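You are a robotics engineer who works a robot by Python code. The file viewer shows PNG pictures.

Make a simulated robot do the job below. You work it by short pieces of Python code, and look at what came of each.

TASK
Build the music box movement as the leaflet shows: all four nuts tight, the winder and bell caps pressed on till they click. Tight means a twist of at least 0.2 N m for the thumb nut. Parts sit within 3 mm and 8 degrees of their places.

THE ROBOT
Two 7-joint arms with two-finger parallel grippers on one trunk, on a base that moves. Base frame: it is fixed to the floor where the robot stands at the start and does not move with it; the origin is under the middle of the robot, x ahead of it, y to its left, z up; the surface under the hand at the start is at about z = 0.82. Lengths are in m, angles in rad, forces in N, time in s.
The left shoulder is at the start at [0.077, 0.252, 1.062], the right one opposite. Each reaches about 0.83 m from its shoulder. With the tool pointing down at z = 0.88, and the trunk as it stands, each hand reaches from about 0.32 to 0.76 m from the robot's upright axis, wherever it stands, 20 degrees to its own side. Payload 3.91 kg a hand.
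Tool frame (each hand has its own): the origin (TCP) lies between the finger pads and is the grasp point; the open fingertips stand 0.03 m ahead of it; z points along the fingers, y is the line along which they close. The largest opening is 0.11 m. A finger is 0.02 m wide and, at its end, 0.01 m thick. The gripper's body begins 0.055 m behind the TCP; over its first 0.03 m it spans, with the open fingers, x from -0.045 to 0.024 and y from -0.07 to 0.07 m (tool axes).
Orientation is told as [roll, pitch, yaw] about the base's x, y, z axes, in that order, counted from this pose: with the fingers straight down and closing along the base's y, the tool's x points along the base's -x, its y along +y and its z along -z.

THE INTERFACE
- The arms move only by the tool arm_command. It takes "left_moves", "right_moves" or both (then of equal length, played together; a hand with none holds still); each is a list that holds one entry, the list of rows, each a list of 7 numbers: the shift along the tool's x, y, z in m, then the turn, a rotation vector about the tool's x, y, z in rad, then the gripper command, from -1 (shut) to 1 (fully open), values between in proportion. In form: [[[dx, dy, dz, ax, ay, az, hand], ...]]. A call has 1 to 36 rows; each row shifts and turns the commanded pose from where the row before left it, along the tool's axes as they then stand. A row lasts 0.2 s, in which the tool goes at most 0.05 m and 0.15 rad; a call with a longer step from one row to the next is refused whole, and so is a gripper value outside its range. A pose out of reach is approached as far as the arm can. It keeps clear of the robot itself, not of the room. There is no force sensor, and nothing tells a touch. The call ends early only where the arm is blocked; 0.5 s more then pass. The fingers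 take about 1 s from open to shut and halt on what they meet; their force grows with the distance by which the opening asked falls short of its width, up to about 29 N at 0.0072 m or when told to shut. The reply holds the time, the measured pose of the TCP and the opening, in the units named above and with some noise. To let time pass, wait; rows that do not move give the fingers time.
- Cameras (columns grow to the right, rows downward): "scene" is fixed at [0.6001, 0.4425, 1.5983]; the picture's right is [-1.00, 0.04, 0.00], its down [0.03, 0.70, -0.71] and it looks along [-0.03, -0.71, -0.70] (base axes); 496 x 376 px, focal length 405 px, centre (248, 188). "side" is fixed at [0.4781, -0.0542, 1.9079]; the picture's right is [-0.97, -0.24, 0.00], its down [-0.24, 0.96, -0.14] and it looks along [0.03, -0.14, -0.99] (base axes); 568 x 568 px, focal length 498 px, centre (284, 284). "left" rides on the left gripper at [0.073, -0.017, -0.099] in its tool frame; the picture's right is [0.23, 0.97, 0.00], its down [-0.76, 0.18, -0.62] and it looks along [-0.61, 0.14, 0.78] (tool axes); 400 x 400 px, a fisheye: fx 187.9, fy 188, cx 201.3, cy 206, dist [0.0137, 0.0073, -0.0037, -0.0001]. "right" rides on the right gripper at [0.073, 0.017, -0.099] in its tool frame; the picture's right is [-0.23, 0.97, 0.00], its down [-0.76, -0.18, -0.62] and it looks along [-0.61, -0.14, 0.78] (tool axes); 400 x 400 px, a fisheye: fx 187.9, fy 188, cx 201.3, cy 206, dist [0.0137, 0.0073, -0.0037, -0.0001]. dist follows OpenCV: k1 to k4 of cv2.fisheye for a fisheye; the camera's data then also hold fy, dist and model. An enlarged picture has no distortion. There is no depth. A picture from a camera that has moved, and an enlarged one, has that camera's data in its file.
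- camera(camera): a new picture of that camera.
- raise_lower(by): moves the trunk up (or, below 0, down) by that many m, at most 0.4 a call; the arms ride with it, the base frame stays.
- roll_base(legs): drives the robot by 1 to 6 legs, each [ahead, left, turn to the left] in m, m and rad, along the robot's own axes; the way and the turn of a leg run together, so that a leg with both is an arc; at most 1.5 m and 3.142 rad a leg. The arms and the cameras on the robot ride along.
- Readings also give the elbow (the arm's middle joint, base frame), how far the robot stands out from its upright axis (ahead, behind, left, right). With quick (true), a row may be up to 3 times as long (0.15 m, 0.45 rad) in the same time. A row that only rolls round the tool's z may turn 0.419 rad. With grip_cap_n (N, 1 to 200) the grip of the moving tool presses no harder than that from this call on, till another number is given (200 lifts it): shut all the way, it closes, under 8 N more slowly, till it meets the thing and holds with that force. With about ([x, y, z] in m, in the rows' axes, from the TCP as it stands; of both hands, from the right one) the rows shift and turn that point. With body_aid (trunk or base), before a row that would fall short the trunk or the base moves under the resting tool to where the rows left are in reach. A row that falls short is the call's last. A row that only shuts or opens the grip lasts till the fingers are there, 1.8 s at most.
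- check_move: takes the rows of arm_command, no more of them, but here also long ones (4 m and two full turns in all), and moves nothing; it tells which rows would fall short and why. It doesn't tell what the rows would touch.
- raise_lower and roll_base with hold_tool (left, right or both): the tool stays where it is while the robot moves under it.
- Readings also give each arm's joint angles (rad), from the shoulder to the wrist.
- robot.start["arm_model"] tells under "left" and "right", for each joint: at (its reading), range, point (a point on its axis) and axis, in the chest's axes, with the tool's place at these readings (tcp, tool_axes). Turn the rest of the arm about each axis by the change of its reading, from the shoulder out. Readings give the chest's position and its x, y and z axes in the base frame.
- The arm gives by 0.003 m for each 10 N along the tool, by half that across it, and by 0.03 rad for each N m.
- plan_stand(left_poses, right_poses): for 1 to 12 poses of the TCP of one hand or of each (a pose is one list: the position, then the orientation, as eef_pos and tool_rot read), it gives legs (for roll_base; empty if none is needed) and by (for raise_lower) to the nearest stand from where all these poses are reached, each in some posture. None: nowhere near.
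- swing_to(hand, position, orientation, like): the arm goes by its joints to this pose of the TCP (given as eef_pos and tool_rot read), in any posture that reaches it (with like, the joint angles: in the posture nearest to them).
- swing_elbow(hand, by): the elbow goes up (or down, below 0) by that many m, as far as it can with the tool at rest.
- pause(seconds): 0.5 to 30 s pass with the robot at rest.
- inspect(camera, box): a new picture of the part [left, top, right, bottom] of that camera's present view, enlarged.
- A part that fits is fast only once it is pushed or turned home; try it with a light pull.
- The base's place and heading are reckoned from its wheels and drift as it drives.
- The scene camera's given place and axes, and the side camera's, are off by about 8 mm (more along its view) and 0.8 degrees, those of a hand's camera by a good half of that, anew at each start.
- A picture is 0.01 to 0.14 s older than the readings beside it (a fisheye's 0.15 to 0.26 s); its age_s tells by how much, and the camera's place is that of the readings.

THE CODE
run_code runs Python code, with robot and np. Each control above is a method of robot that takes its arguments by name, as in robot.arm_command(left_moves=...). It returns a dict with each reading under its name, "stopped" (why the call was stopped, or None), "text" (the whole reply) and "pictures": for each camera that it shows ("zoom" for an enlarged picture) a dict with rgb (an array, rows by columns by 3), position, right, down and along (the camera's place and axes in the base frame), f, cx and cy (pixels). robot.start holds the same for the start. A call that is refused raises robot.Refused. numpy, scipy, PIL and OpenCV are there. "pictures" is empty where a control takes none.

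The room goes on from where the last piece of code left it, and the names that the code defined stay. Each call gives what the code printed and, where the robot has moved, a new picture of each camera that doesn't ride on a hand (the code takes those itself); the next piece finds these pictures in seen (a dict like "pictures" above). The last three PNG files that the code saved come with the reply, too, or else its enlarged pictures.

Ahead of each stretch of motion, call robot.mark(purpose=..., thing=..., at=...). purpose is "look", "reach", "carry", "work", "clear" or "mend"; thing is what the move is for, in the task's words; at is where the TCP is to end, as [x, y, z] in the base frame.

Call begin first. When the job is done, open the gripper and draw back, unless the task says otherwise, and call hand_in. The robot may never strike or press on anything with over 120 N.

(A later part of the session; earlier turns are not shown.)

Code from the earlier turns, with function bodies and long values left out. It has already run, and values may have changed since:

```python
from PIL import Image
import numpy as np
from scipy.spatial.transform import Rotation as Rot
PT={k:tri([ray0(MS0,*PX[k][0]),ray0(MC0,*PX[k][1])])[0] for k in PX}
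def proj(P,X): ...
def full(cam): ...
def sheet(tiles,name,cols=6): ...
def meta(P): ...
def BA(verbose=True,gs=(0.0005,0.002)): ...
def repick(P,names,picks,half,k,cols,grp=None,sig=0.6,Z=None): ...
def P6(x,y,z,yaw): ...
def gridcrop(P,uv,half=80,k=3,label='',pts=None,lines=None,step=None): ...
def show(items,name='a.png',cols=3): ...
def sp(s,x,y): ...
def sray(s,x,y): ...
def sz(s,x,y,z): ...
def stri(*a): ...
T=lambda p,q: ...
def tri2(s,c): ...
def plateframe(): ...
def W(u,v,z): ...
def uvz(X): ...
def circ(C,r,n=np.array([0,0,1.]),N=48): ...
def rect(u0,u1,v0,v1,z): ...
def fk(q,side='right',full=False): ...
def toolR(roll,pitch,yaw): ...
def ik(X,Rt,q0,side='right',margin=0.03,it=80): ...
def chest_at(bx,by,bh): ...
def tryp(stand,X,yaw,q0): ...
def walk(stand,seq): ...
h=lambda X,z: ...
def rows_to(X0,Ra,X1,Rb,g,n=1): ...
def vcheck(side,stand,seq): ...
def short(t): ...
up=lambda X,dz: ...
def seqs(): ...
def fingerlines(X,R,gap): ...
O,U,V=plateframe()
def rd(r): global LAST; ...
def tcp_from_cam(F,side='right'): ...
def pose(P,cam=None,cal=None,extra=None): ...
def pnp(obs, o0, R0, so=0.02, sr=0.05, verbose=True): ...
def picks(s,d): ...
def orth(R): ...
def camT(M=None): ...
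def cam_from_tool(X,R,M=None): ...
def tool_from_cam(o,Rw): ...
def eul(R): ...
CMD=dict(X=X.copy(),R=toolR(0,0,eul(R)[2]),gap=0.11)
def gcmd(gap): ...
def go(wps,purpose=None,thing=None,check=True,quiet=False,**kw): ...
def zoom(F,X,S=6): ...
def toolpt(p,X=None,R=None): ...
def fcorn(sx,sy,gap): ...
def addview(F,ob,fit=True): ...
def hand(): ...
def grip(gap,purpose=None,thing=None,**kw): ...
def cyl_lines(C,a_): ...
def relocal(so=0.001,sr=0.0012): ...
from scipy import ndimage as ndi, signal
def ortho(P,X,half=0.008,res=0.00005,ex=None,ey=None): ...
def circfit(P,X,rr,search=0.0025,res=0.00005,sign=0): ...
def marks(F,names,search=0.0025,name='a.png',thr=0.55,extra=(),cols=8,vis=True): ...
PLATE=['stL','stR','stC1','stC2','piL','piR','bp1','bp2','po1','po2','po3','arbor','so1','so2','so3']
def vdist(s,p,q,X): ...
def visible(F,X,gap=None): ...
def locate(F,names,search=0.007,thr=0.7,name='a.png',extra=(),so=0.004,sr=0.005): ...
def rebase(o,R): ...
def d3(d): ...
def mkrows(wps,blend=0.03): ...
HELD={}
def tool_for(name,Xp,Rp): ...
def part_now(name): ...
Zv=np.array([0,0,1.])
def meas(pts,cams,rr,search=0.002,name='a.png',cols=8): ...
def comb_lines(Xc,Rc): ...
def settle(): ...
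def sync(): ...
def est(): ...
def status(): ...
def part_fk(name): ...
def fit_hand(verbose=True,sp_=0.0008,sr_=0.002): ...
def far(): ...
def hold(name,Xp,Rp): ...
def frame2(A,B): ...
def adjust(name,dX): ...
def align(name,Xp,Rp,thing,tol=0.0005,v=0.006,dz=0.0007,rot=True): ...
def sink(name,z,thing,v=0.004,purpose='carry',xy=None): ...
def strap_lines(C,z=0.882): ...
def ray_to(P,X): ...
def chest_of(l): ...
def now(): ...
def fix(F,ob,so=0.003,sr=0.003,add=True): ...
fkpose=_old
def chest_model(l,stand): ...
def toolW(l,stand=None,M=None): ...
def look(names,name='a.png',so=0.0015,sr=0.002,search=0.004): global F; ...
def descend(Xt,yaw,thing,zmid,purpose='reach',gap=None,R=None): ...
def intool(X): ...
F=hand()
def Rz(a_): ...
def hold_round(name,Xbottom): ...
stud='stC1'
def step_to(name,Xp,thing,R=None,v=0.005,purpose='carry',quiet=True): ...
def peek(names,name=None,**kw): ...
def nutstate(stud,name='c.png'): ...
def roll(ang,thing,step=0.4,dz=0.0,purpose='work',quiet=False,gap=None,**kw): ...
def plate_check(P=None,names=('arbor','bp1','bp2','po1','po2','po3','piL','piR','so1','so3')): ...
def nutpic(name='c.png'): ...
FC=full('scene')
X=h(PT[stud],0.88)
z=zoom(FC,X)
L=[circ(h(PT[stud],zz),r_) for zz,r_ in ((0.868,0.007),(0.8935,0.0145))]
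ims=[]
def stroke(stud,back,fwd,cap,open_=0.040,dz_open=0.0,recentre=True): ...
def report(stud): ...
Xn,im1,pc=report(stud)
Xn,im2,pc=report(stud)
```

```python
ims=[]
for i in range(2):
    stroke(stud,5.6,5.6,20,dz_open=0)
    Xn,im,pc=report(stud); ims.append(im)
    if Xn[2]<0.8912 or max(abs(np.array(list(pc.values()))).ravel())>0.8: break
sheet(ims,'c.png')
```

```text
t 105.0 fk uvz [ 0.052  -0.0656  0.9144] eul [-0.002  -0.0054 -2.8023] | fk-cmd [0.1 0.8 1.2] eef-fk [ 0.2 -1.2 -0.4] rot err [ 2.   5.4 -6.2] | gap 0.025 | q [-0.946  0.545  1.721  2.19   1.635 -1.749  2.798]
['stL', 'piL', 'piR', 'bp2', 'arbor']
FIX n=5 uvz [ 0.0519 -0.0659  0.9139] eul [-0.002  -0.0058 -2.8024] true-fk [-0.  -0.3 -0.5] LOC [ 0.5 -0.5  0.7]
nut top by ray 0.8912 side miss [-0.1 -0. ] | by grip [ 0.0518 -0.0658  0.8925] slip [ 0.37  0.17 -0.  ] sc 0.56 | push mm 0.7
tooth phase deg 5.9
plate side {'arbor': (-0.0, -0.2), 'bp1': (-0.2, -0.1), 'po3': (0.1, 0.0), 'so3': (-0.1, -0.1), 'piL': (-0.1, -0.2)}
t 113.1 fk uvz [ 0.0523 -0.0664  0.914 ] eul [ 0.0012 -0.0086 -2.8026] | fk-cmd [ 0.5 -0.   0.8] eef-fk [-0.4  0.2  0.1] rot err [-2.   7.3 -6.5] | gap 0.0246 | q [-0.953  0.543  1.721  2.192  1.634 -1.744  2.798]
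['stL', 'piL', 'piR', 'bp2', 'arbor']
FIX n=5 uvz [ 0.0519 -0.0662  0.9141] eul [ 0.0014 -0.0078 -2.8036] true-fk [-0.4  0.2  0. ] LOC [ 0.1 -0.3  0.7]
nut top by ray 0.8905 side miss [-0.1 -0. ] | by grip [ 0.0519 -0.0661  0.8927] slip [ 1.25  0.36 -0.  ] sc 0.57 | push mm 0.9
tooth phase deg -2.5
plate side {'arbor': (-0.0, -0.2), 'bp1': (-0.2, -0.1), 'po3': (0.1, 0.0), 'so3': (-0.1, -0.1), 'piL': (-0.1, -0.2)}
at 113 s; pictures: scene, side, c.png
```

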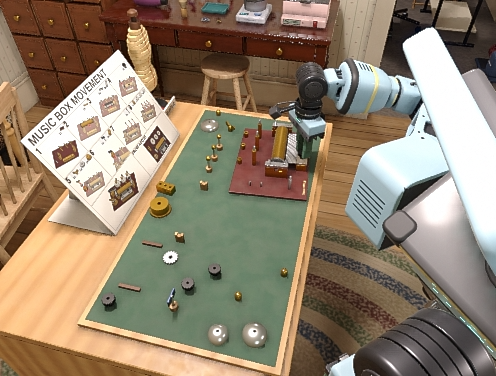

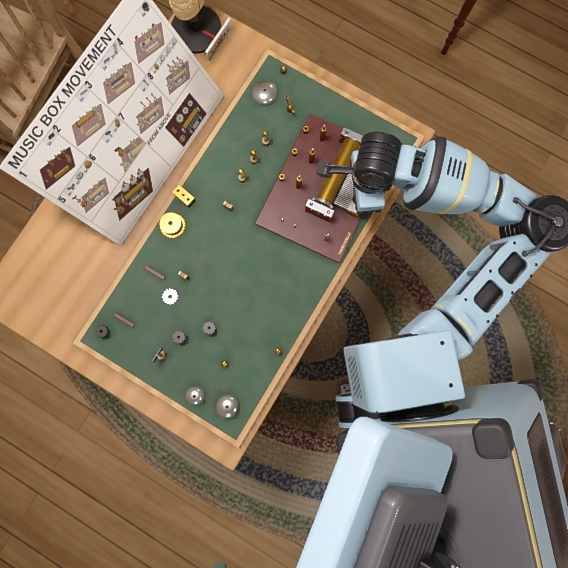

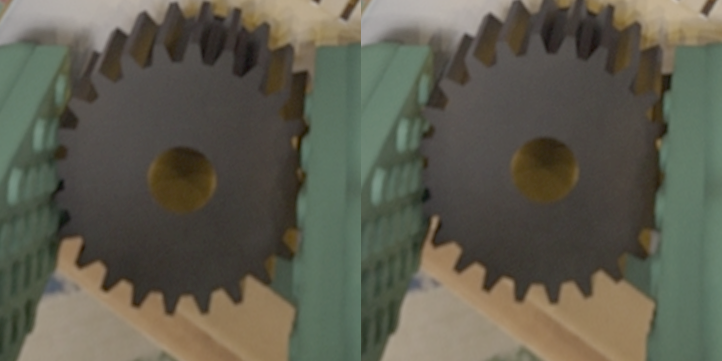

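```python
def nutpic(name='c.png'):
    Xp,Rp=part_fk('nut'); X=Xp+Rp[:,2]*0.022; z=zoom(F,X,4); Xt,R=fkpose()
    X,sc,_,_=circfit(z,X,(0.003,0.0036),0.004)
    im=ortho(z,X,0.018,0.0001,ex=R[:,1],ey=-R[:,0]); im=np.clip((im/255.)**0.6*255,0,255).astype(np.uint8)
    g=ndi.gaussian_filter(im.astype(float).sum(2),1); t=np.pi+np.linspace(-0.6,0.6,200); c=im.shape[0]//2
    prof=np.mean([ndi.map_coordinates(g,[c-r*np.cos(t),c+r*np.sin(t)],order=1) for r in (124,127,130)],0)
    inner=np.mean([ndi.map_coordinates(g,[c-r*np.cos(t),c+r*np.sin(t)],order=1) for r in (105,110)],0)
    prof=np.abs(prof-inner); prof-=ndi.gaussian_filter1d(prof,25)
    ph=np.angle((-prof*np.exp(1j*24*t)).sum())/24; print('tooth phase deg %.1f'%np.degrees(ph)); global PH; PH=np.degrees(ph)
    if name: Image.fromarray(im).save(name)
    return im
def lag(): return np.round(Rot.from_matrix(fkpose()[1]@CMD['R'].T).as_rotvec()[2]*1000,1)
stroke(stud,5.6,0,10); Xn,im,pc=report(stud); ims=[im]; ph0=PH
for a_ in (1.2,0.6,0.6,0.6,0.6):
    stroke(stud,0,a_,10); Xn,im,pc=report(stud); ims.append(im); print('== lag',lag(),'J7',LAST['right_joint angles'][6])
    if abs((PH-ph0+7.5)%15-7.5)>1.5 or max(abs(np.array(list(pc.values()))).ravel())>0.8: break
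sheet(ims,'c.png',4)
```

```text
t 119.2 fk uvz [ 0.0518 -0.0663  0.9151] eul [-0.0006 -0.0042  2.7999] | fk-cmd [-0.1  0.1  1.9] eef-fk [-0.7  0.8  2.3] rot err [ 3.9  3.4 -4. ] | gap 0.0253 | q [-0.84   0.557  1.724  2.189  1.597 -1.848 -2.803]
['stL', 'stC2', 'piL', 'piR', 'bp1', 'bp2', 'arbor']
FIX n=7 uvz [ 0.0523 -0.0663  0.9154] eul [-0.0035 -0.0041  2.8018] true-fk [0.5 0.  0.3] LOC [ 0.6 -0.3  1. ]
nut top by ray 0.8903 side miss [ 0. -0.] | by grip [ 0.0522 -0.066   0.894 ] slip [2.03 0.44 0.  ] sc 0.64 | push mm 2.2
tooth phase deg 1.9
plate side {'arbor': (-0.0, -0.2), 'bp1': (-0.2, -0.1), 'po3': (0.1, 0.0), 'so3': (-0.1, -0.1), 'piL': (-0.1, -0.2)}
t 120.9 fk uvz [ 0.0524 -0.0658  0.9149] eul [ 0.0007 -0.0037  1.5967] | fk-cmd [0.5 0.6 1.7] eef-fk [-0.4 -0.2  0.1] rot err [ 5.6  0.5 -7.2] | gap 0.0255 | q [-0.852  0.555  1.723  2.189  1.6   -1.834 -1.599]
['stL', 'stC2', 'bp1', 'po1', 'po2']
FIX n=5 uvz [ 0.0521 -0.0663  0.915 ] eul [-0.0018 -0.0035  1.5983] true-fk [-0.2 -0.5  0.1] LOC [ 0.3 -0.8  1.2]
nut top by ray 0.8899 side miss [-0.  -0.1] | by grip [ 0.0523 -0.0662  0.8936] slip [1.79 0.49 0.  ] sc 0.65 | push mm 1.8
tooth phase deg 2.2
plate side {'arbor': (0.0, -0.2), 'bp1': (-0.2, -0.1), 'po3': (0.1, 0.0), 'so3': (-0.1, -0.1), 'piL': (-0.1, -0.2)}
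== lag -5.6 J7 -1.599
t 122.1 fk uvz [ 0.0521 -0.0663  0.9149] eul [ 0.0037 -0.0046  1.0029] | fk-cmd [0.2 0.1 1.7] eef-fk [-0.6 -0.4 -0.6] rot err [ 7.9  0.3 -1. ] | gap 0.0255 | q [-0.862  0.555  1.723  2.187  1.606 -1.827 -1.004]
['stR', 'stC2', 'piR', 'po2', 'po3']
FIX n=5 uvz [ 0.0524 -0.0666  0.915 ] eul [ 0.0035 -0.0083  1.0044] true-fk [ 0.2 -0.2  0.2] LOC [ 0.6 -1.   1.3]
nut top by ray 0.8902 side miss [-0.1 -0.2] | by grip [ 0.0525 -0.0666  0.8936] slip [1.33 0.41 0.  ] sc 0.70 | push mm 1.8
tooth phase deg 1.1
plate side {'arbor': (0.0, -0.2), 'bp1': (-0.2, -0.1), 'po3': (0.1, 0.0), 'so3': (-0.1, -0.1), 'piL': (-0.1, -0.2)}
== lag 0.5 J7 -1.004
t 123.5 fk uvz [ 0.0526 -0.0667  0.915 ] eul [ 0.0029 -0.0086  0.4013] | fk-cmd [ 0.7 -0.3  1.8] eef-fk [-0.1  0.1 -0.1] rot err [ 8.  -7.1 -2.6] | gap 0.0255 | q [-0.869  0.55   1.723  2.19   1.606 -1.815 -0.403]
['stC2', 'piR']
FIX n=2 uvz [ 0.0523 -0.0666  0.9149] eul [ 0.003  -0.0086  0.4015] true-fk [-0.3  0.1 -0.1] LOC [ 0.3 -0.9  1.3]
nut top by ray 0.8896 side miss [0.1 0. ] | by grip [ 0.0524 -0.0667  0.8935] slip [1.59 0.44 0.  ] sc 0.52 | push mm 1.7
tooth phase deg 1.8
plate side {'arbor': (0.0, -0.3), 'bp1': (-0.2, -0.1), 'po3': (0.1, 0.0), 'so3': (-0.1, -0.1), 'piL': (-0.1, -0.2)}
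== lag -2.4 J7 -0.403
t 124.7 fk uvz [ 0.0522 -0.0667  0.9148] eul [ 0.0038 -0.0027 -0.2001] | fk-cmd [ 0.3 -0.3  1.6] eef-fk [ 1.3 -1.3 -0.6] rot err [ 5.2 -3.8 -4. ] | gap 0.0253 | q [-0.881  0.55   1.721  2.192  1.607 -1.806  0.201]
['piL', 'piR', 'arbor']
FIX n=3 uvz [ 0.0524 -0.0677  0.9145] eul [ 0.0044 -0.0023 -0.1996] true-fk [ 0.2 -1.  -0.3] LOC [ 0.5 -1.9  0.9]
nut top by ray 0.89 side miss [ 0.1 -0. ] | by grip [ 0.0523 -0.0679  0.8931] slip [ 0.04  0.6  -0.  ] sc 0.66 | push mm 1.3
tooth phase deg 2.4
plate side {'arbor': (0.0, -0.3), 'bp1': (-0.2, -0.1), 'po3': (0.1, 0.0), 'so3': (0.0, -0.1), 'piL': (-0.1, -0.2)}
== lag -3.5 J7 0.201
t 126.0 fk uvz [ 0.0522 -0.0673  0.9143] eul [ 0.0026  0.004  -0.7951] | fk-cmd [ 0.3 -0.8  1.1] eef-fk [0.2 1.8 0.1] rot err [6.7 0.6 0.9] | gap 0.025 | q [-0.894  0.552  1.721  2.19   1.613 -1.798  0.798]
['stL', 'piL', 'bp1', 'bp2', 'arbor']
FIX n=5 uvz [ 0.052  -0.0664  0.9144] eul [-0.0004  0.0037 -0.8005] true-fk [-0.2  0.9  0.1] LOC [ 0.3 -1.   1.1]
nut top by ray 0.89 side miss [ 0.1 -0.2] | by grip [ 0.0518 -0.0667  0.893 ] slip [ 1.18  0.41 -0.  ] sc 0.46 | push mm 1.2
tooth phase deg 2.0
plate side {'arbor': (0.0, -0.3), 'bp1': (-0.2, -0.1), 'po3': (0.1, 0.0), 'so3': (-0.1, -0.1), 'piL': (-0.1, -0.2)}
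== lag -4.4 J7 0.798
at 126 s; pictures: scene, side, c.png
```

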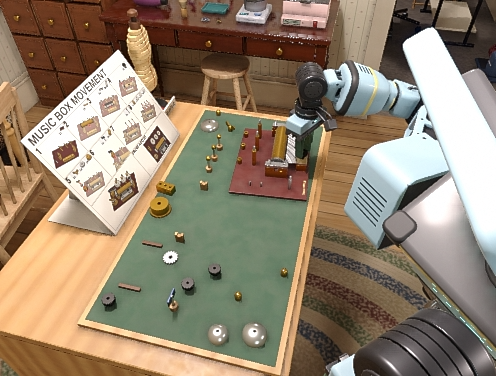

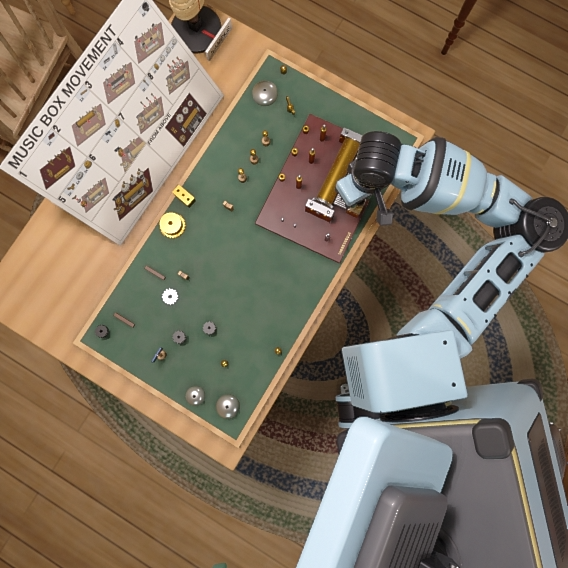

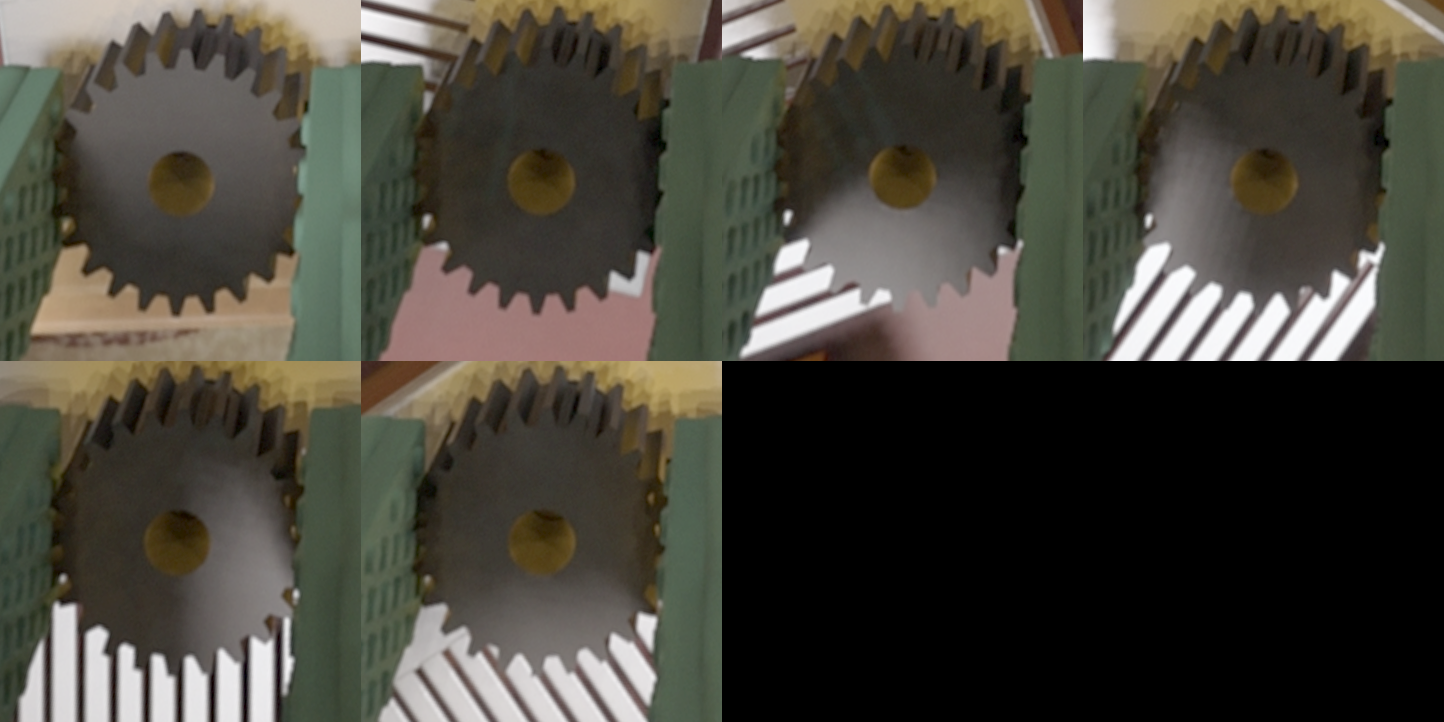

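```python
import io,contextlib
def qreport(stud):
    with contextlib.redirect_stdout(io.StringIO()): Xn,im,pc=report(stud)
    mv=max(abs(np.array(list(pc.values()))).ravel()) if pc else -1
    print('t %.1f top %.4f phase %.1f lag %.1f J7 %.3f gap %.4f plate %.1f hand'%(LAST['time_s'],Xn[2],PH,lag(),LAST['right_joint angles'][6],LAST['right_finger_gap'],mv),d3(fkpose()[0]-PT[stud]))
    return Xn,im,mv
ims=[]
for a_ in (0.7,0.7,0.65):
    stroke(stud,0,a_,10); Xn,im,mv=qreport(stud); ims.append(im)
    if abs((PH-ph0+7.5)%15-7.5)>1.5 or mv>0.8: break
sheet(ims,'c.png',4)
```

```text
t 127.6 top 0.8901 phase -5.6 lag -2.1 J7 1.496 gap 0.0249 plate 0.2 hand [-0.2 -0.2 34.6]
at 128 s; pictures: scene, side, c.png
```

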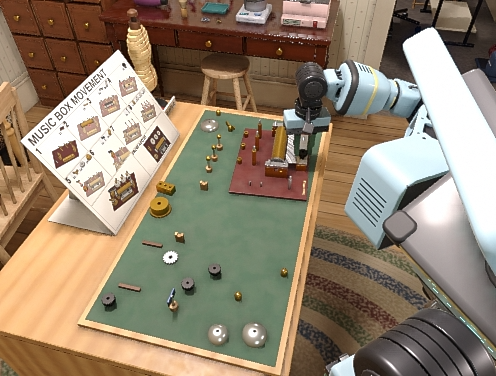

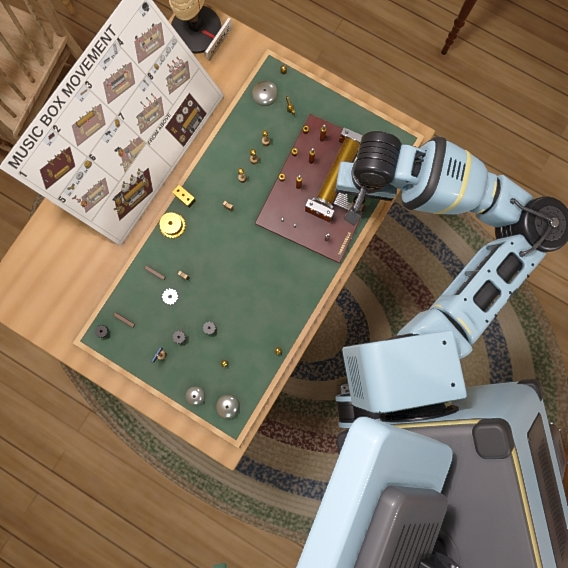

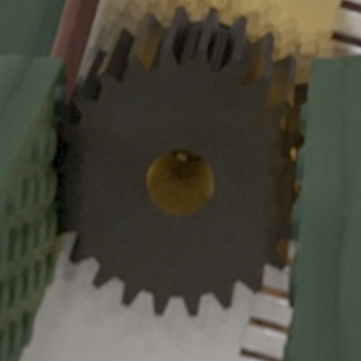

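```python
stroke(stud,0,0.0001,200); Xn,im,mv=qreport(stud); ims=[im]
for a_ in (0.1,0.1,0.1):
    stroke(stud,0,a_,200); Xn,im,mv=qreport(stud); ims.append(im)
    if mv>0.8: break
sheet(ims,'c.png',4)
FC=full('scene'); X=h(PT[stud],0.88); z=zoom(FC,X)
L=[circ(h(PT[stud],zz),r_) for zz,r_ in ((0.868,0.007),(0.890,0.0033))]
show([gridcrop(z,proj(z,X),60,5,'',None,L)],'a.png')
```

```text
t 128.8 top 0.8901 phase -5.7 lag -1.8 J7 1.496 gap 0.0245 plate 0.3 hand [-0.2 -0.2 34.6]
t 129.8 top 0.8903 phase -5.7 lag 2.2 J7 1.592 gap 0.0245 plate 0.3 hand [-0.1 -0.2 34.7]
t 131.1 top 0.8903 phase -6.6 lag -1.1 J7 1.695 gap 0.0245 plate 0.3 hand [-0.3 -0.2 34.6]
t 132.3 top 0.8907 phase 6.9 lag 2.2 J7 1.792 gap 0.0246 plate 0.3 hand [-0.6 -0.2 34.9]
at 132 s; pictures: scene, side, c.png, a.png
```

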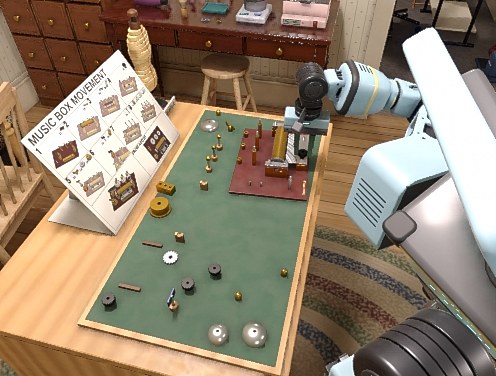

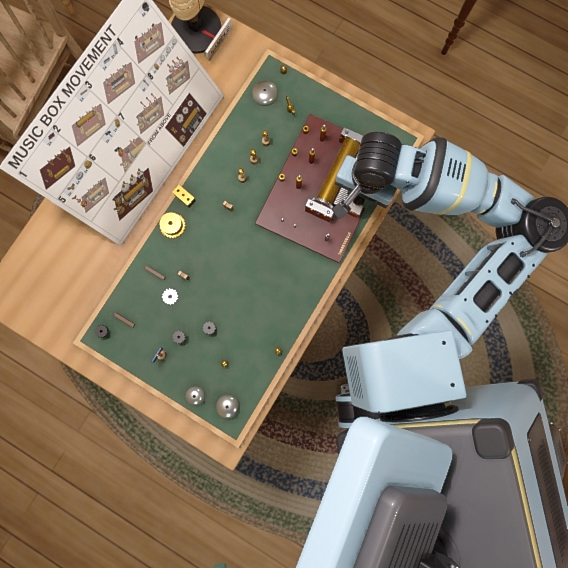

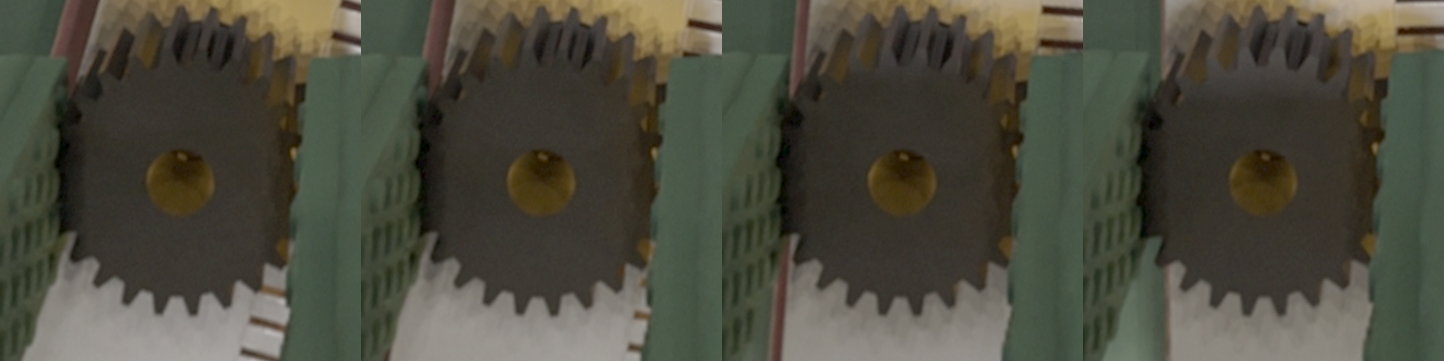

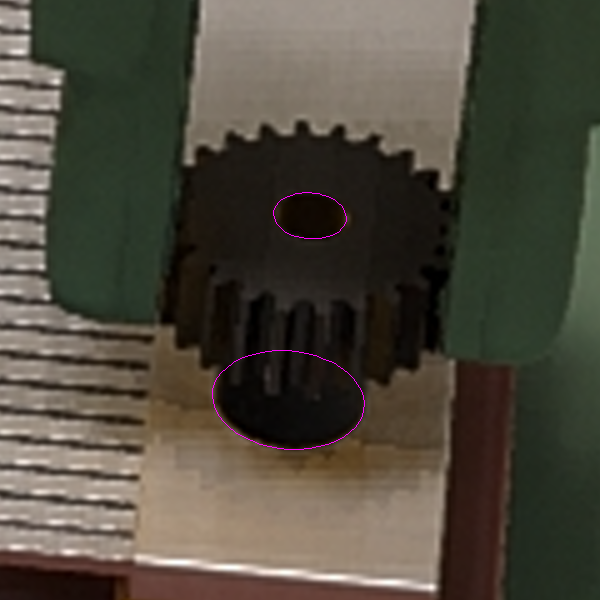

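```python
ims=[]
for a_ in (0.15,0.15,0.15):
    p0=PH; stroke(stud,0,a_,200); Xn,im,mv=qreport(stud); ims.append(im); sl=(p0-PH)%15; print('slip %.1f of %.1f'%(sl,np.degrees(a_)))
    if mv>0.8 or np.degrees(a_)-1<sl<np.degrees(a_)+2: break
sheet(ims,'c.png',4)
```

```text
t 133.3 top 0.8907 phase 3.9 lag 10.3 J7 1.936 gap 0.0242 plate 0.3 hand [-0.9 -0.  34.8]
slip 2.9 of 8.6
t 134.3 top 0.8906 phase -4.2 lag 7.2 J7 2.089 gap 0.0248 plate 0.3 hand [-0.8  0.2 34.6]
slip 8.2 of 8.6
at 134 s; pictures: scene, side, c.png
```

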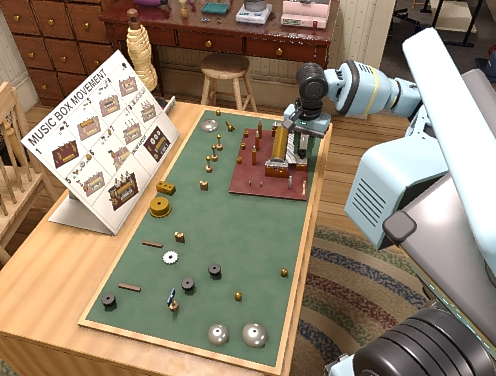

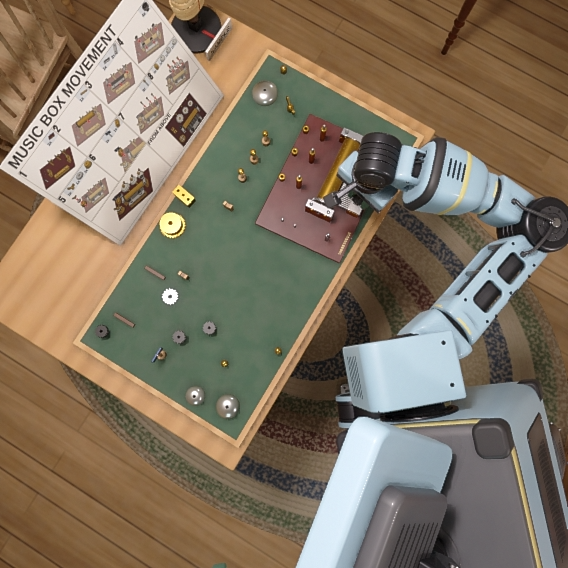

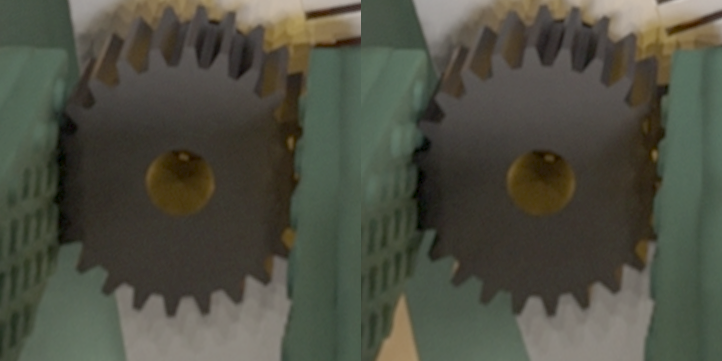

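```python
def fetch_nut(n,yaw,lm,lift=0.965):
    go([dict(X=h(CMD['X'],lift),b=0.025),dict(X=h(PT[n],lift),yaw=yaw,gap=0.048,b=0.035,w=0.14),dict(X=h(PT[n],0.897),v=0.03)],'reach','thumb nut',quiet=True); settle()
    look(lm,search=0.005)
    descend(h(PT[n],0.8725),yaw,'thumb nut',0.882)
    grip(0.0,grip_cap_n=200)
    global F; F=hand()
    m=meas(dict(n=PT[n]),[F],(0.003,0.0036),search=0.003,name='b.png'); print('nut in tool',intool(m[('n','right')]))
    assert 0.023<LAST['right_finger_gap']<0.027
    hold_round('nut',h(m[('n','right')],0.829))
def carry_nut(stud,Y0,lm,lift=0.972):
    t,_=HELD['nut']; Rh=toolR(0,0,Y0); Xh=up(PT[stud],0.012)-Rh@t; lift=max(lift,Xh[2]+0.02)
    go([dict(X=h(CMD['X'],0.885),v=0.02,b=0),dict(X=h(CMD['X'],lift-0.005),b=0.03),dict(X=h(Xh,lift),R=Rh,b=0.02,w=0.14),dict(X=Xh,v=0.02)],'carry','thumb nut',quiet=True); settle()
    look(lm,name=None); print('err',d3(part_fk('nut')[0]-PT[stud]))
    m=meas(dict(n=part_fk('nut')[0]+part_fk('nut')[1][:,2]*0.022),[F],(0.003,0.0036),search=0.003,name=None)
    step_to('nut',up(PT[stud],0.004),'thumb nut',R=Rh); settle(); look(lm); print('err',d3(part_fk('nut')[0]-PT[stud]))
grip(0.042,'clear','thumb nut'); far()
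fetch_nut('n3',0.3,['n1','n2','n3','ratchet','bellS','bellM'])
PLATE.remove('stC1')
stud='stC2'; carry_nut(stud,2.5,[k for k in PLATE if k!=stud])
```

```text
t 134.8 fk uvz [ 0.0518 -0.0675  0.9147] eul [-0.0012 -0.0079 -2.099 ] | fk-cmd [-0.1 -1.1  1.5] eef-fk [-0.4  1.6  0.8] rot err [-4.2  4.7 -2.8] | gap 0.0421 | q [-0.922  0.541  1.721  2.197  1.621 -1.768  2.096]
t 139.9 fk uvz [-0.328   0.1051  0.8975] eul [0.0075 0.0062 0.292 ] | fk-cmd [-0.9  2.5  0.5] eef-fk [-0.1  3.   1. ] rot err [ 5.3  8.1 -8. ] | gap 0.0478 | q [-0.874  1.813  1.496  2.068  1.634 -1.607  0.85 ]
['n2', 'n3']
FIX n=2 uvz [-0.328   0.1047  0.8976] eul [0.0075 0.0063 0.2925] true-fk [-0.  -0.3  0.1] LOC [-0.  -0.3  0.1]
t 140.7 fk uvz [-0.3267  0.1023  0.8815] eul [ 0.0046 -0.0012  0.302 ] | fk-cmd [ 0.4 -0.3 -0.5] eef-fk [1.1 0.4 0.3] rot err [4.8 0.2 2. ] | gap 0.0478 | q [-0.895  1.803  1.47   2.087  1.599 -1.566  0.848]
t 141.4 fk uvz [-0.3266  0.1019  0.8727] eul [ 0.0034 -0.001   0.3018] | fk-cmd [ 0.9 -1.  -0.3] eef-fk [-0.4  0.5 -0.4] rot err [3.6 0.1 1.8] | gap 0.0478 | q [-0.906  1.803  1.454  2.089  1.583 -1.545  0.85 ]
t 142.2 fk uvz [-0.3266  0.1022  0.8734] eul [ 0.0029 -0.0023  0.3018] | fk-cmd [ 0.9 -0.8  0.4] eef-fk [-0.2  0.1 -0.8] rot err [ 3.4 -1.4  1.8] | gap 0.0242 | q [-0.904  1.803  1.454  2.089  1.583 -1.546  0.85 ]
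n right offset [-0.2  0.6  0. ] score 1.00
nut in tool [-0.0012 -0.      0.0223]
t 147.4 fk uvz [ 0.1364 -0.0642  0.9367] eul [-0.0054  0.0087  2.5055] | fk-cmd [3.4 0.9 0.6] eef-fk [-1.5 -1.6  2.1] rot err [ -0.8 -10.2   5.5] | gap 0.0242 | q [-0.895  0.579  1.798  1.895  1.573 -1.864 -2.78 ]
['stL', 'stR', 'piL', 'piR', 'bp1', 'bp2', 'po1', 'po2', 'po3', 'so2']
FIX n=10 uvz [ 0.1367 -0.0643  0.9374] eul [0.0001 0.0068 2.5056] true-fk [ 0.2 -0.   0.7] LOC [ 0.2 -0.4  0.8]
err [ 3.8  1.2 13.3]
n right offset [-0.   0.1  0. ] score 0.98
t 148.9 fk uvz [ 0.1316 -0.0648  0.9269] eul [ 0.0078 -0.0033  2.5   ] | fk-cmd [-1.4  0.4 -1.3] eef-fk [1.6 0.5 0.3] rot err [-4.3  7.3  0. ] | gap 0.0242 | q [-0.887  0.574  1.766  1.918  1.56  -1.852 -2.758]
['stL', 'stR', 'piL', 'piR', 'bp1', 'bp2', 'po1', 'po2', 'po3', 'so2']
FIX n=10 uvz [ 0.1318 -0.0646  0.9276] eul [ 0.0065 -0.0022  2.4973] true-fk [0.2 0.2 0.7] LOC [ 0.4 -0.2  1.5]
err [-1.   0.4  3.5]
at 149 s; pictures: scene, side, b.png, a.png
```

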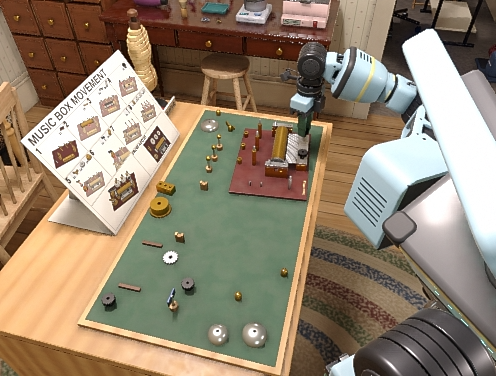

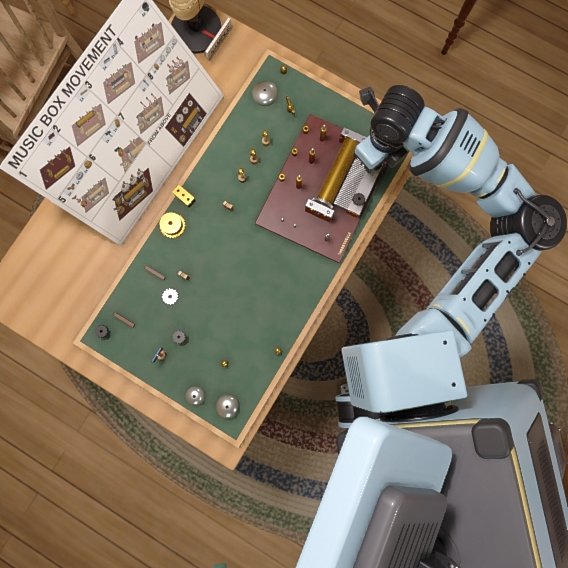

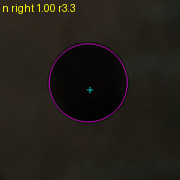

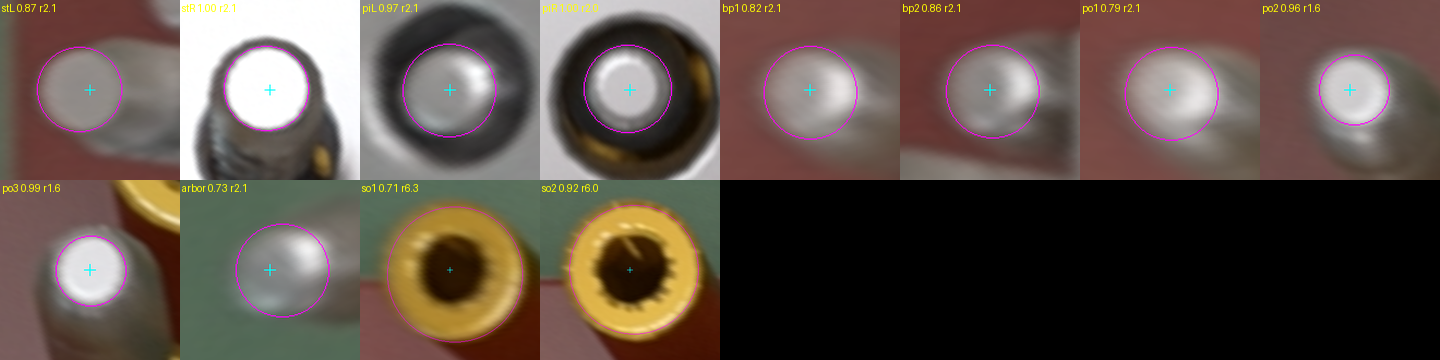

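```python
def seat_nut(stud,lm):
    step_to('nut',up(PT[stud],0.0008),'thumb nut',v=0.003); settle(); look(lm,name=None); e=part_fk('nut')[0]-PT[stud]; print('err',d3(e))
    assert np.hypot(e[0],e[1])<0.0009
    go([dict(X=CMD['X']-[e[0],e[1],0]*np.array(0.7)-Zv*(e[2]+0.003),v=0.004,b=0),dict(X=CMD['X']-[e[0],e[1],0]*np.array(0.7)-Zv*(e[2]+0.0105),v=0.003)],'work','thumb nut',quiet=True)
    return qreport(stud)
def stroke(stud,back,fwd,cap=200,open_=0.040,dz=0.0,about=None,centre=True):
    rows=[]; X=CMD['X'].copy(); R=CMD['R'].copy(); g0,g1=gcmd(open_),-1.0; kw={}
    if back>0:
        d=np.array([0,0,dz]); 
        if centre: d[:2]=(h(PT[stud],0)-X)[:2]+BIAS[:2]
        rows.append([0,0,0,0,0,0,g0]); b0=0
        if np.linalg.norm(d)>0.0003: b0=0.14; rows.append([*map(float,R.T@d),0,0,-b0,g0]); X=X+d
        n=int(np.ceil((back-b0)/0.415)); rows+=[[0,0,0,0,0,-(back-b0)/n,g0]]*n; rows.append([0,0,0,0,0,0,g1])
    if fwd>0:
        n=int(np.ceil(fwd/0.415)); rows+=[[0,0,0,0,0,fwd/n,g1]]*n
    Rn=R@Rz(fwd-back)
    if about is not None: kw['about']=[float(about[0]),float(about[1]),0.0]; ab=np.array(kw['about']); X=X+R@ab-Rn@ab
    t=robot.check_move(right_moves=[rows],**kw)['text']
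    if 'every row is in reach' not in t: raise RuntimeError(t)
    robot.mark(purpose='work',thing='thumb nut',at=[round(float(a),4) for a in X])
    r=rd(robot.arm_command(right_moves=[rows],grip_cap_n=cap,**kw)); CMD['X']=X; CMD['R']=Rn; CMD['gap']=0.0
    if r['stopped']: print('STOPPED',r['stopped']); raise RuntimeError(r['text'])
BIAS=np.zeros(3)
Xn,im,mv=seat_nut(stud,[k for k in PLATE if k!=stud]); ims=[im]
assert Xn[2]<PT[stud][2]+0.016
stroke(stud,0,5.6,about=HELD['nut'][0]); Xn,im,mv=qreport(stud); ims.append(im); status()
sheet(ims,'c.png',4)
```

```text
t 149.8 fk uvz [ 0.1318 -0.0642  0.9248] eul [0.0057 0.0002 2.4967] | fk-cmd [-1.   0.8 -0.1] eef-fk [ 0.4 -1.7 -1.7] rot err [-0.8 -2.4 -0.6] | gap 0.0242 | q [-0.883  0.572  1.758  1.92   1.555 -1.845 -2.758]
['stL', 'stR', 'piL', 'piR', 'bp1', 'bp2', 'po1', 'po2', 'po3', 'so2']
FIX n=10 uvz [ 0.1318 -0.0645  0.9245] eul [ 0.0062 -0.0017  2.4976] true-fk [-0.  -0.3 -0.3] LOC [ 0.4 -0.5  1.2]
err [-1.   0.5  0.4]
Traceback (most recent call last):
  File "code80", line 25, in <module>
    Xn,im,mv=seat_nut(stud,[k for k in PLATE if k!=stud]); ims=[im]
             ~~~~~~~~^^^^^^^^^^^^^^^^^^^^^^^^^^^^^^^^^^^^
  File "code80", line 4, in seat_nut
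    assert np.hypot(e[0],e[1])<0.0009
           ^^^^^^^^^^^^^^^^^^^^^^^^^^
AssertionError
at 150 s; pictures: scene, side, 1678_zoom.png, 1679_zoom.png, 1680_zoom.png
```

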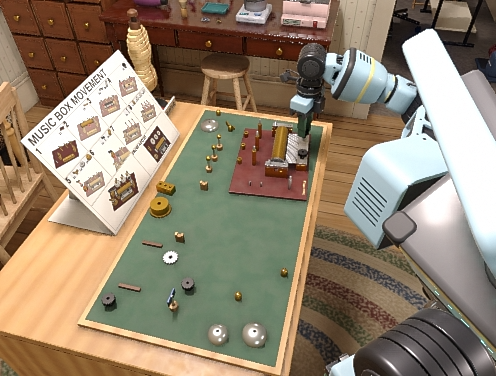

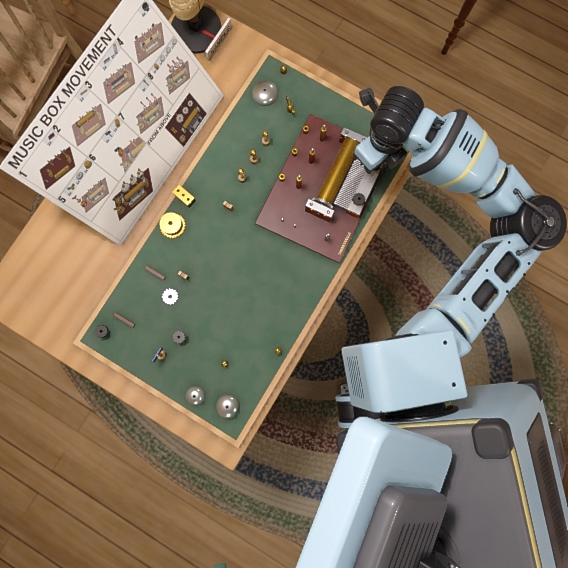

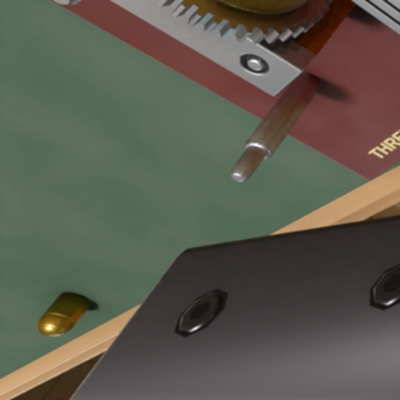

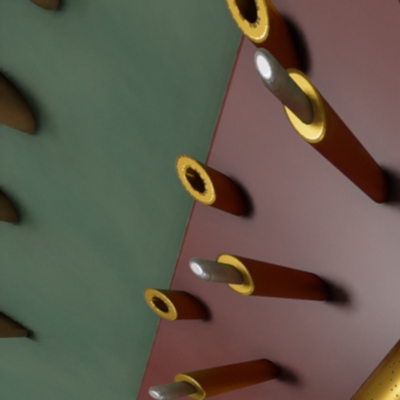

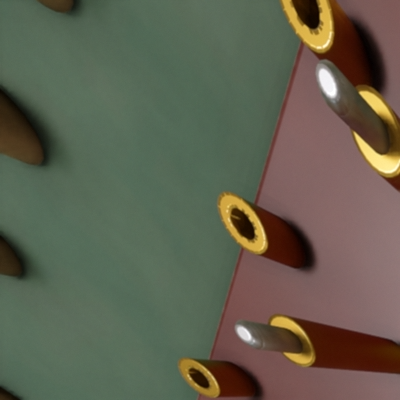

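```python
lm=[k for k in PLATE if k!=stud]
e=part_fk('nut')[0]-PT[stud]
go([dict(X=CMD['X']-h(e,0)-Zv*0.0005,t=1,b=0),dict(X=CMD['X']-h(e,0)-Zv*0.003,v=0.003)],'work','thumb nut',quiet=True); settle(); peek(lm,name='a.png'); e=part_fk('nut')[0]-PT[stud]; print('err',d3(e))
assert e[2]<-0.0012
go([dict(X=CMD['X']-h(e,0)*0.7-Zv*(e[2]+0.0105),v=0.003)],'work','thumb nut',quiet=True)
Xn,im,mv=qreport(stud); ims=[im]; status()
assert Xn[2]<PT[stud][2]+0.016
stroke(stud,0,5.6,about=HELD['nut'][0]); Xn,im,mv=qreport(stud); ims.append(im); status()
sheet(ims,'c.png',4)
```

```text
t 151.1 fk uvz [ 0.1329 -0.0652  0.9214] eul [ 0.006  -0.0032  2.4973] | fk-cmd [ 0.1 -0.2 -0.2] eef-fk [-0.8  0.4 -0.1] rot err [ 1.1  1.1 -0.3] | gap 0.0242 | q [-0.88   0.569  1.749  1.918  1.55  -1.84  -2.763]
['stL', 'stR', 'piL', 'piR', 'bp1', 'bp2', 'po1', 'po2', 'po3', 'so2']
FIX n=10 uvz [ 0.1328 -0.0654  0.9215] eul [ 0.006  -0.0029  2.4972] true-fk [-0.1 -0.1  0.1] LOC [ 0.3 -0.6  1.4]
err [ 0.  -0.4 -2.6]
t 152.4 top 0.8949 phase -6.8 lag 1.2 J7 -2.766 gap 0.0242 plate 0.3 hand [-0.1  0.8 36.5]
t 152.4 fk uvz [ 0.1324 -0.0653  0.9163] eul [ 0.0033 -0.0015  2.4988] | fk-cmd [-0.4 -0.7  2.6] eef-fk [0. 0. 0.] rot err [ 2.2 -1.8  1.2] | gap 0.0242 | q [-0.873  0.565  1.735  1.92   1.541 -1.829 -2.766]
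t 156.2 top 0.8931 phase -6.7 lag 1.4 J7 2.834 gap 0.0241 plate 0.3 hand [-0.4  1.1 35.5]
t 156.2 fk uvz [ 0.132  -0.0651  0.9153] eul [-0.0017 -0.0077 -3.1009] | fk-cmd [-0.  -0.5  1.6] eef-fk [0. 0. 0.] rot err [5.3 2.7 1.4] | gap 0.0241 | q [-0.848  0.569  1.726  1.922  1.525 -1.848  2.834]
at 156 s; pictures: scene, side, a.png, c.png
```

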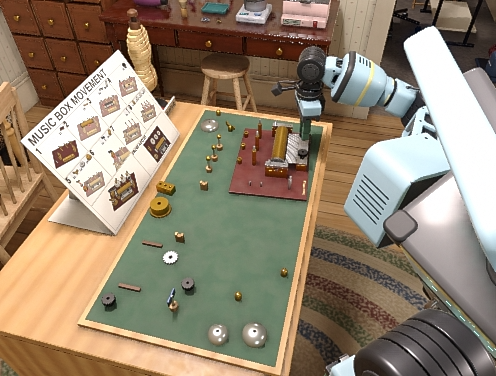

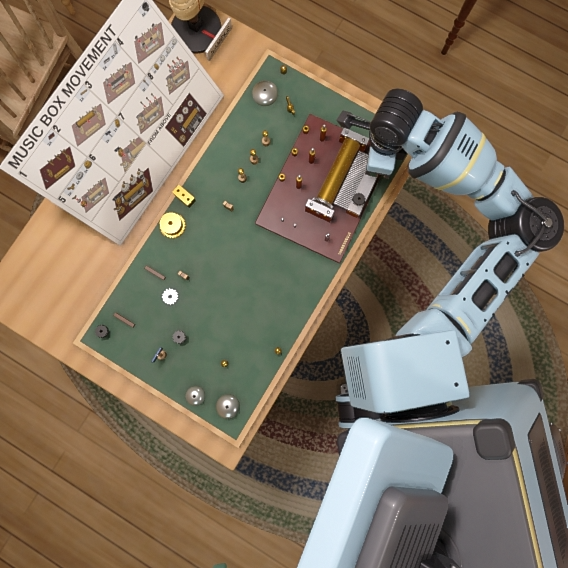

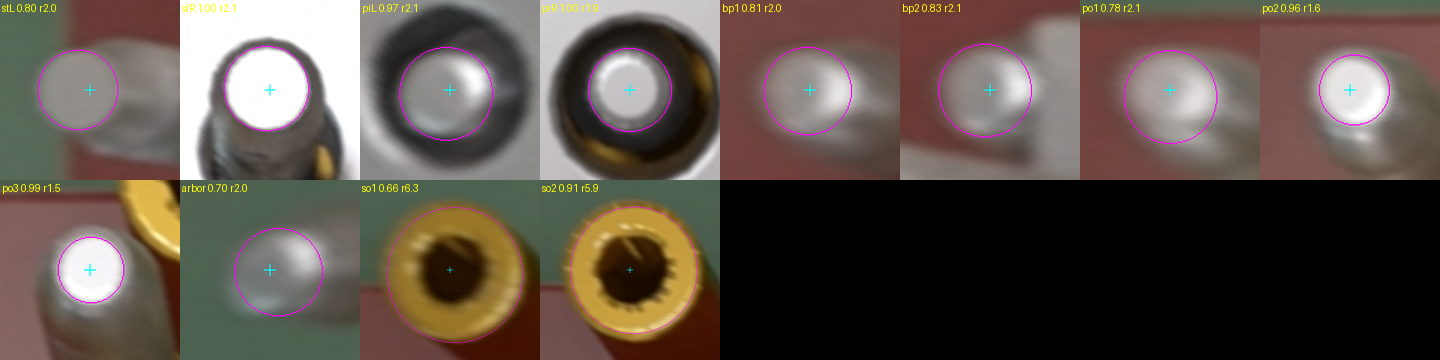

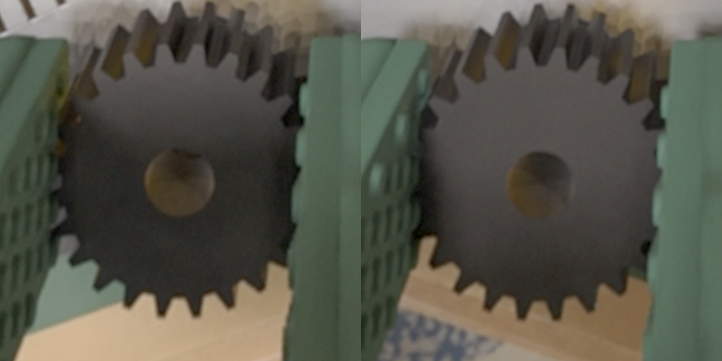

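```python
BIAS=V*0.0004; ims=[]
for i in range(3):
    stroke(stud,5.6,5.6,dz=-0.0005 if i==0 else 0,centre=(i==0)); Xn,im,mv=qreport(stud); ims.append(im)
    if Xn[2]<PT[stud][2]+0.0109 or mv>0.8 or lag()>9: break
sheet(ims,'c.png',4)
```

```text
t 164.2 top 0.8922 phase -0.2 lag -1.5 J7 2.834 gap 0.0248 plate 0.3 hand [-0.3  0.2 33. ]
t 172.0 top 0.8915 phase 5.3 lag -1.2 J7 2.834 gap 0.0248 plate 0.3 hand [-0.3 -0.  32.7]
t 179.8 top 0.8906 phase -3.6 lag -2.0 J7 2.834 gap 0.0240 plate 0.3 hand [-0.4  0.4 32.4]
at 180 s; pictures: scene, side, c.png
```

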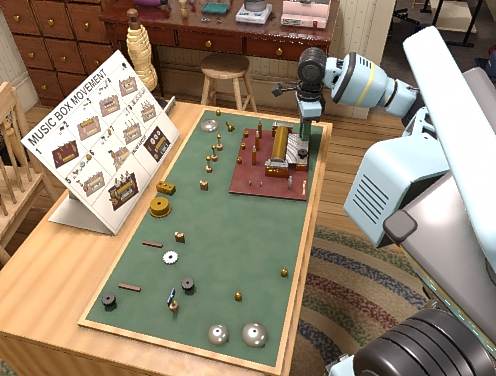

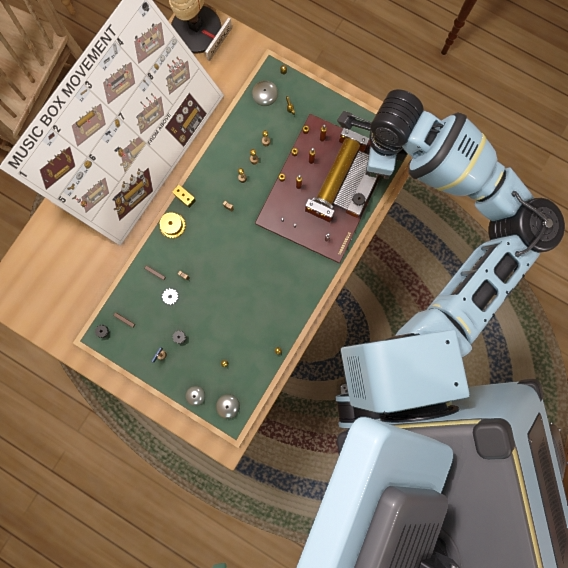

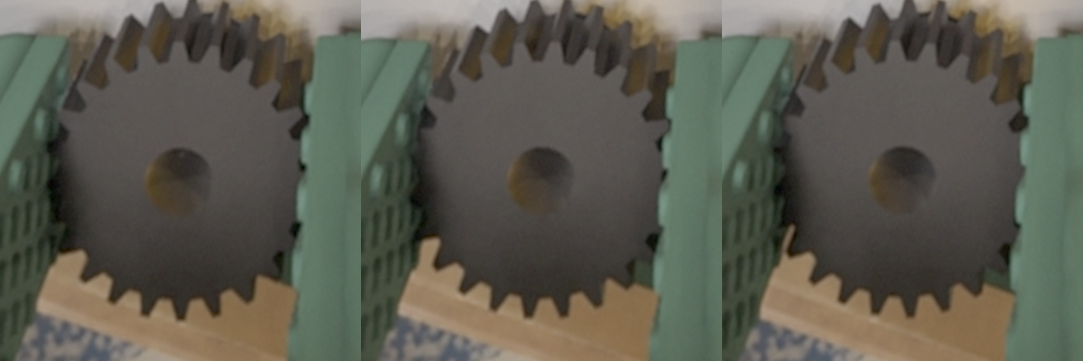

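```python
def finish_nut(stud,first=4.3):
    ims=[]; pe=PH+5.86
    stroke(stud,5.6,first,centre=False); Xn,im,mv=qreport(stud); ims.append(im); print('slip so far (mod 15) %.1f'%((pe-PH)%15))
    done=first
    while done<5.6 and mv<0.8:
        a_=0.2 if (lag()>3 or 1.5<(pe-PH)%15<13.5) else 0.4; a_=min(a_,5.65-done)
        p0=PH; stroke(stud,0,a_); done+=a_; Xn,im,mv=qreport(stud); ims.append(im); sl=(p0-PH+2)%15-2; print('slip %.1f of %.1f'%(sl,np.degrees(a_)))
        if a_<0.21 and sl>np.degrees(a_)-1.5 and lag()>4: print('TIGHT'); break
    sheet(ims,'c.png',4)
finish_nut(stud)
```

```text
t 187.0 top 0.8901 phase 3.3 lag 1.9 J7 1.531 gap 0.0248 plate 0.3 hand [-0.6  0.1 34. ]
slip so far (mod 15) 14.0
t 188.1 top 0.8896 phase -4.9 lag 7.9 J7 1.927 gap 0.0240 plate 0.3 hand [-0.2 -0.2 33.6]
slip 8.2 of 22.9
t 189.1 top 0.8892 phase -1.5 lag 8.5 J7 2.128 gap 0.0246 plate 0.3 hand [-0.5 -0.  33.4]
slip 11.6 of 11.5
TIGHT
at 189 s; pictures: scene, side, c.png
```

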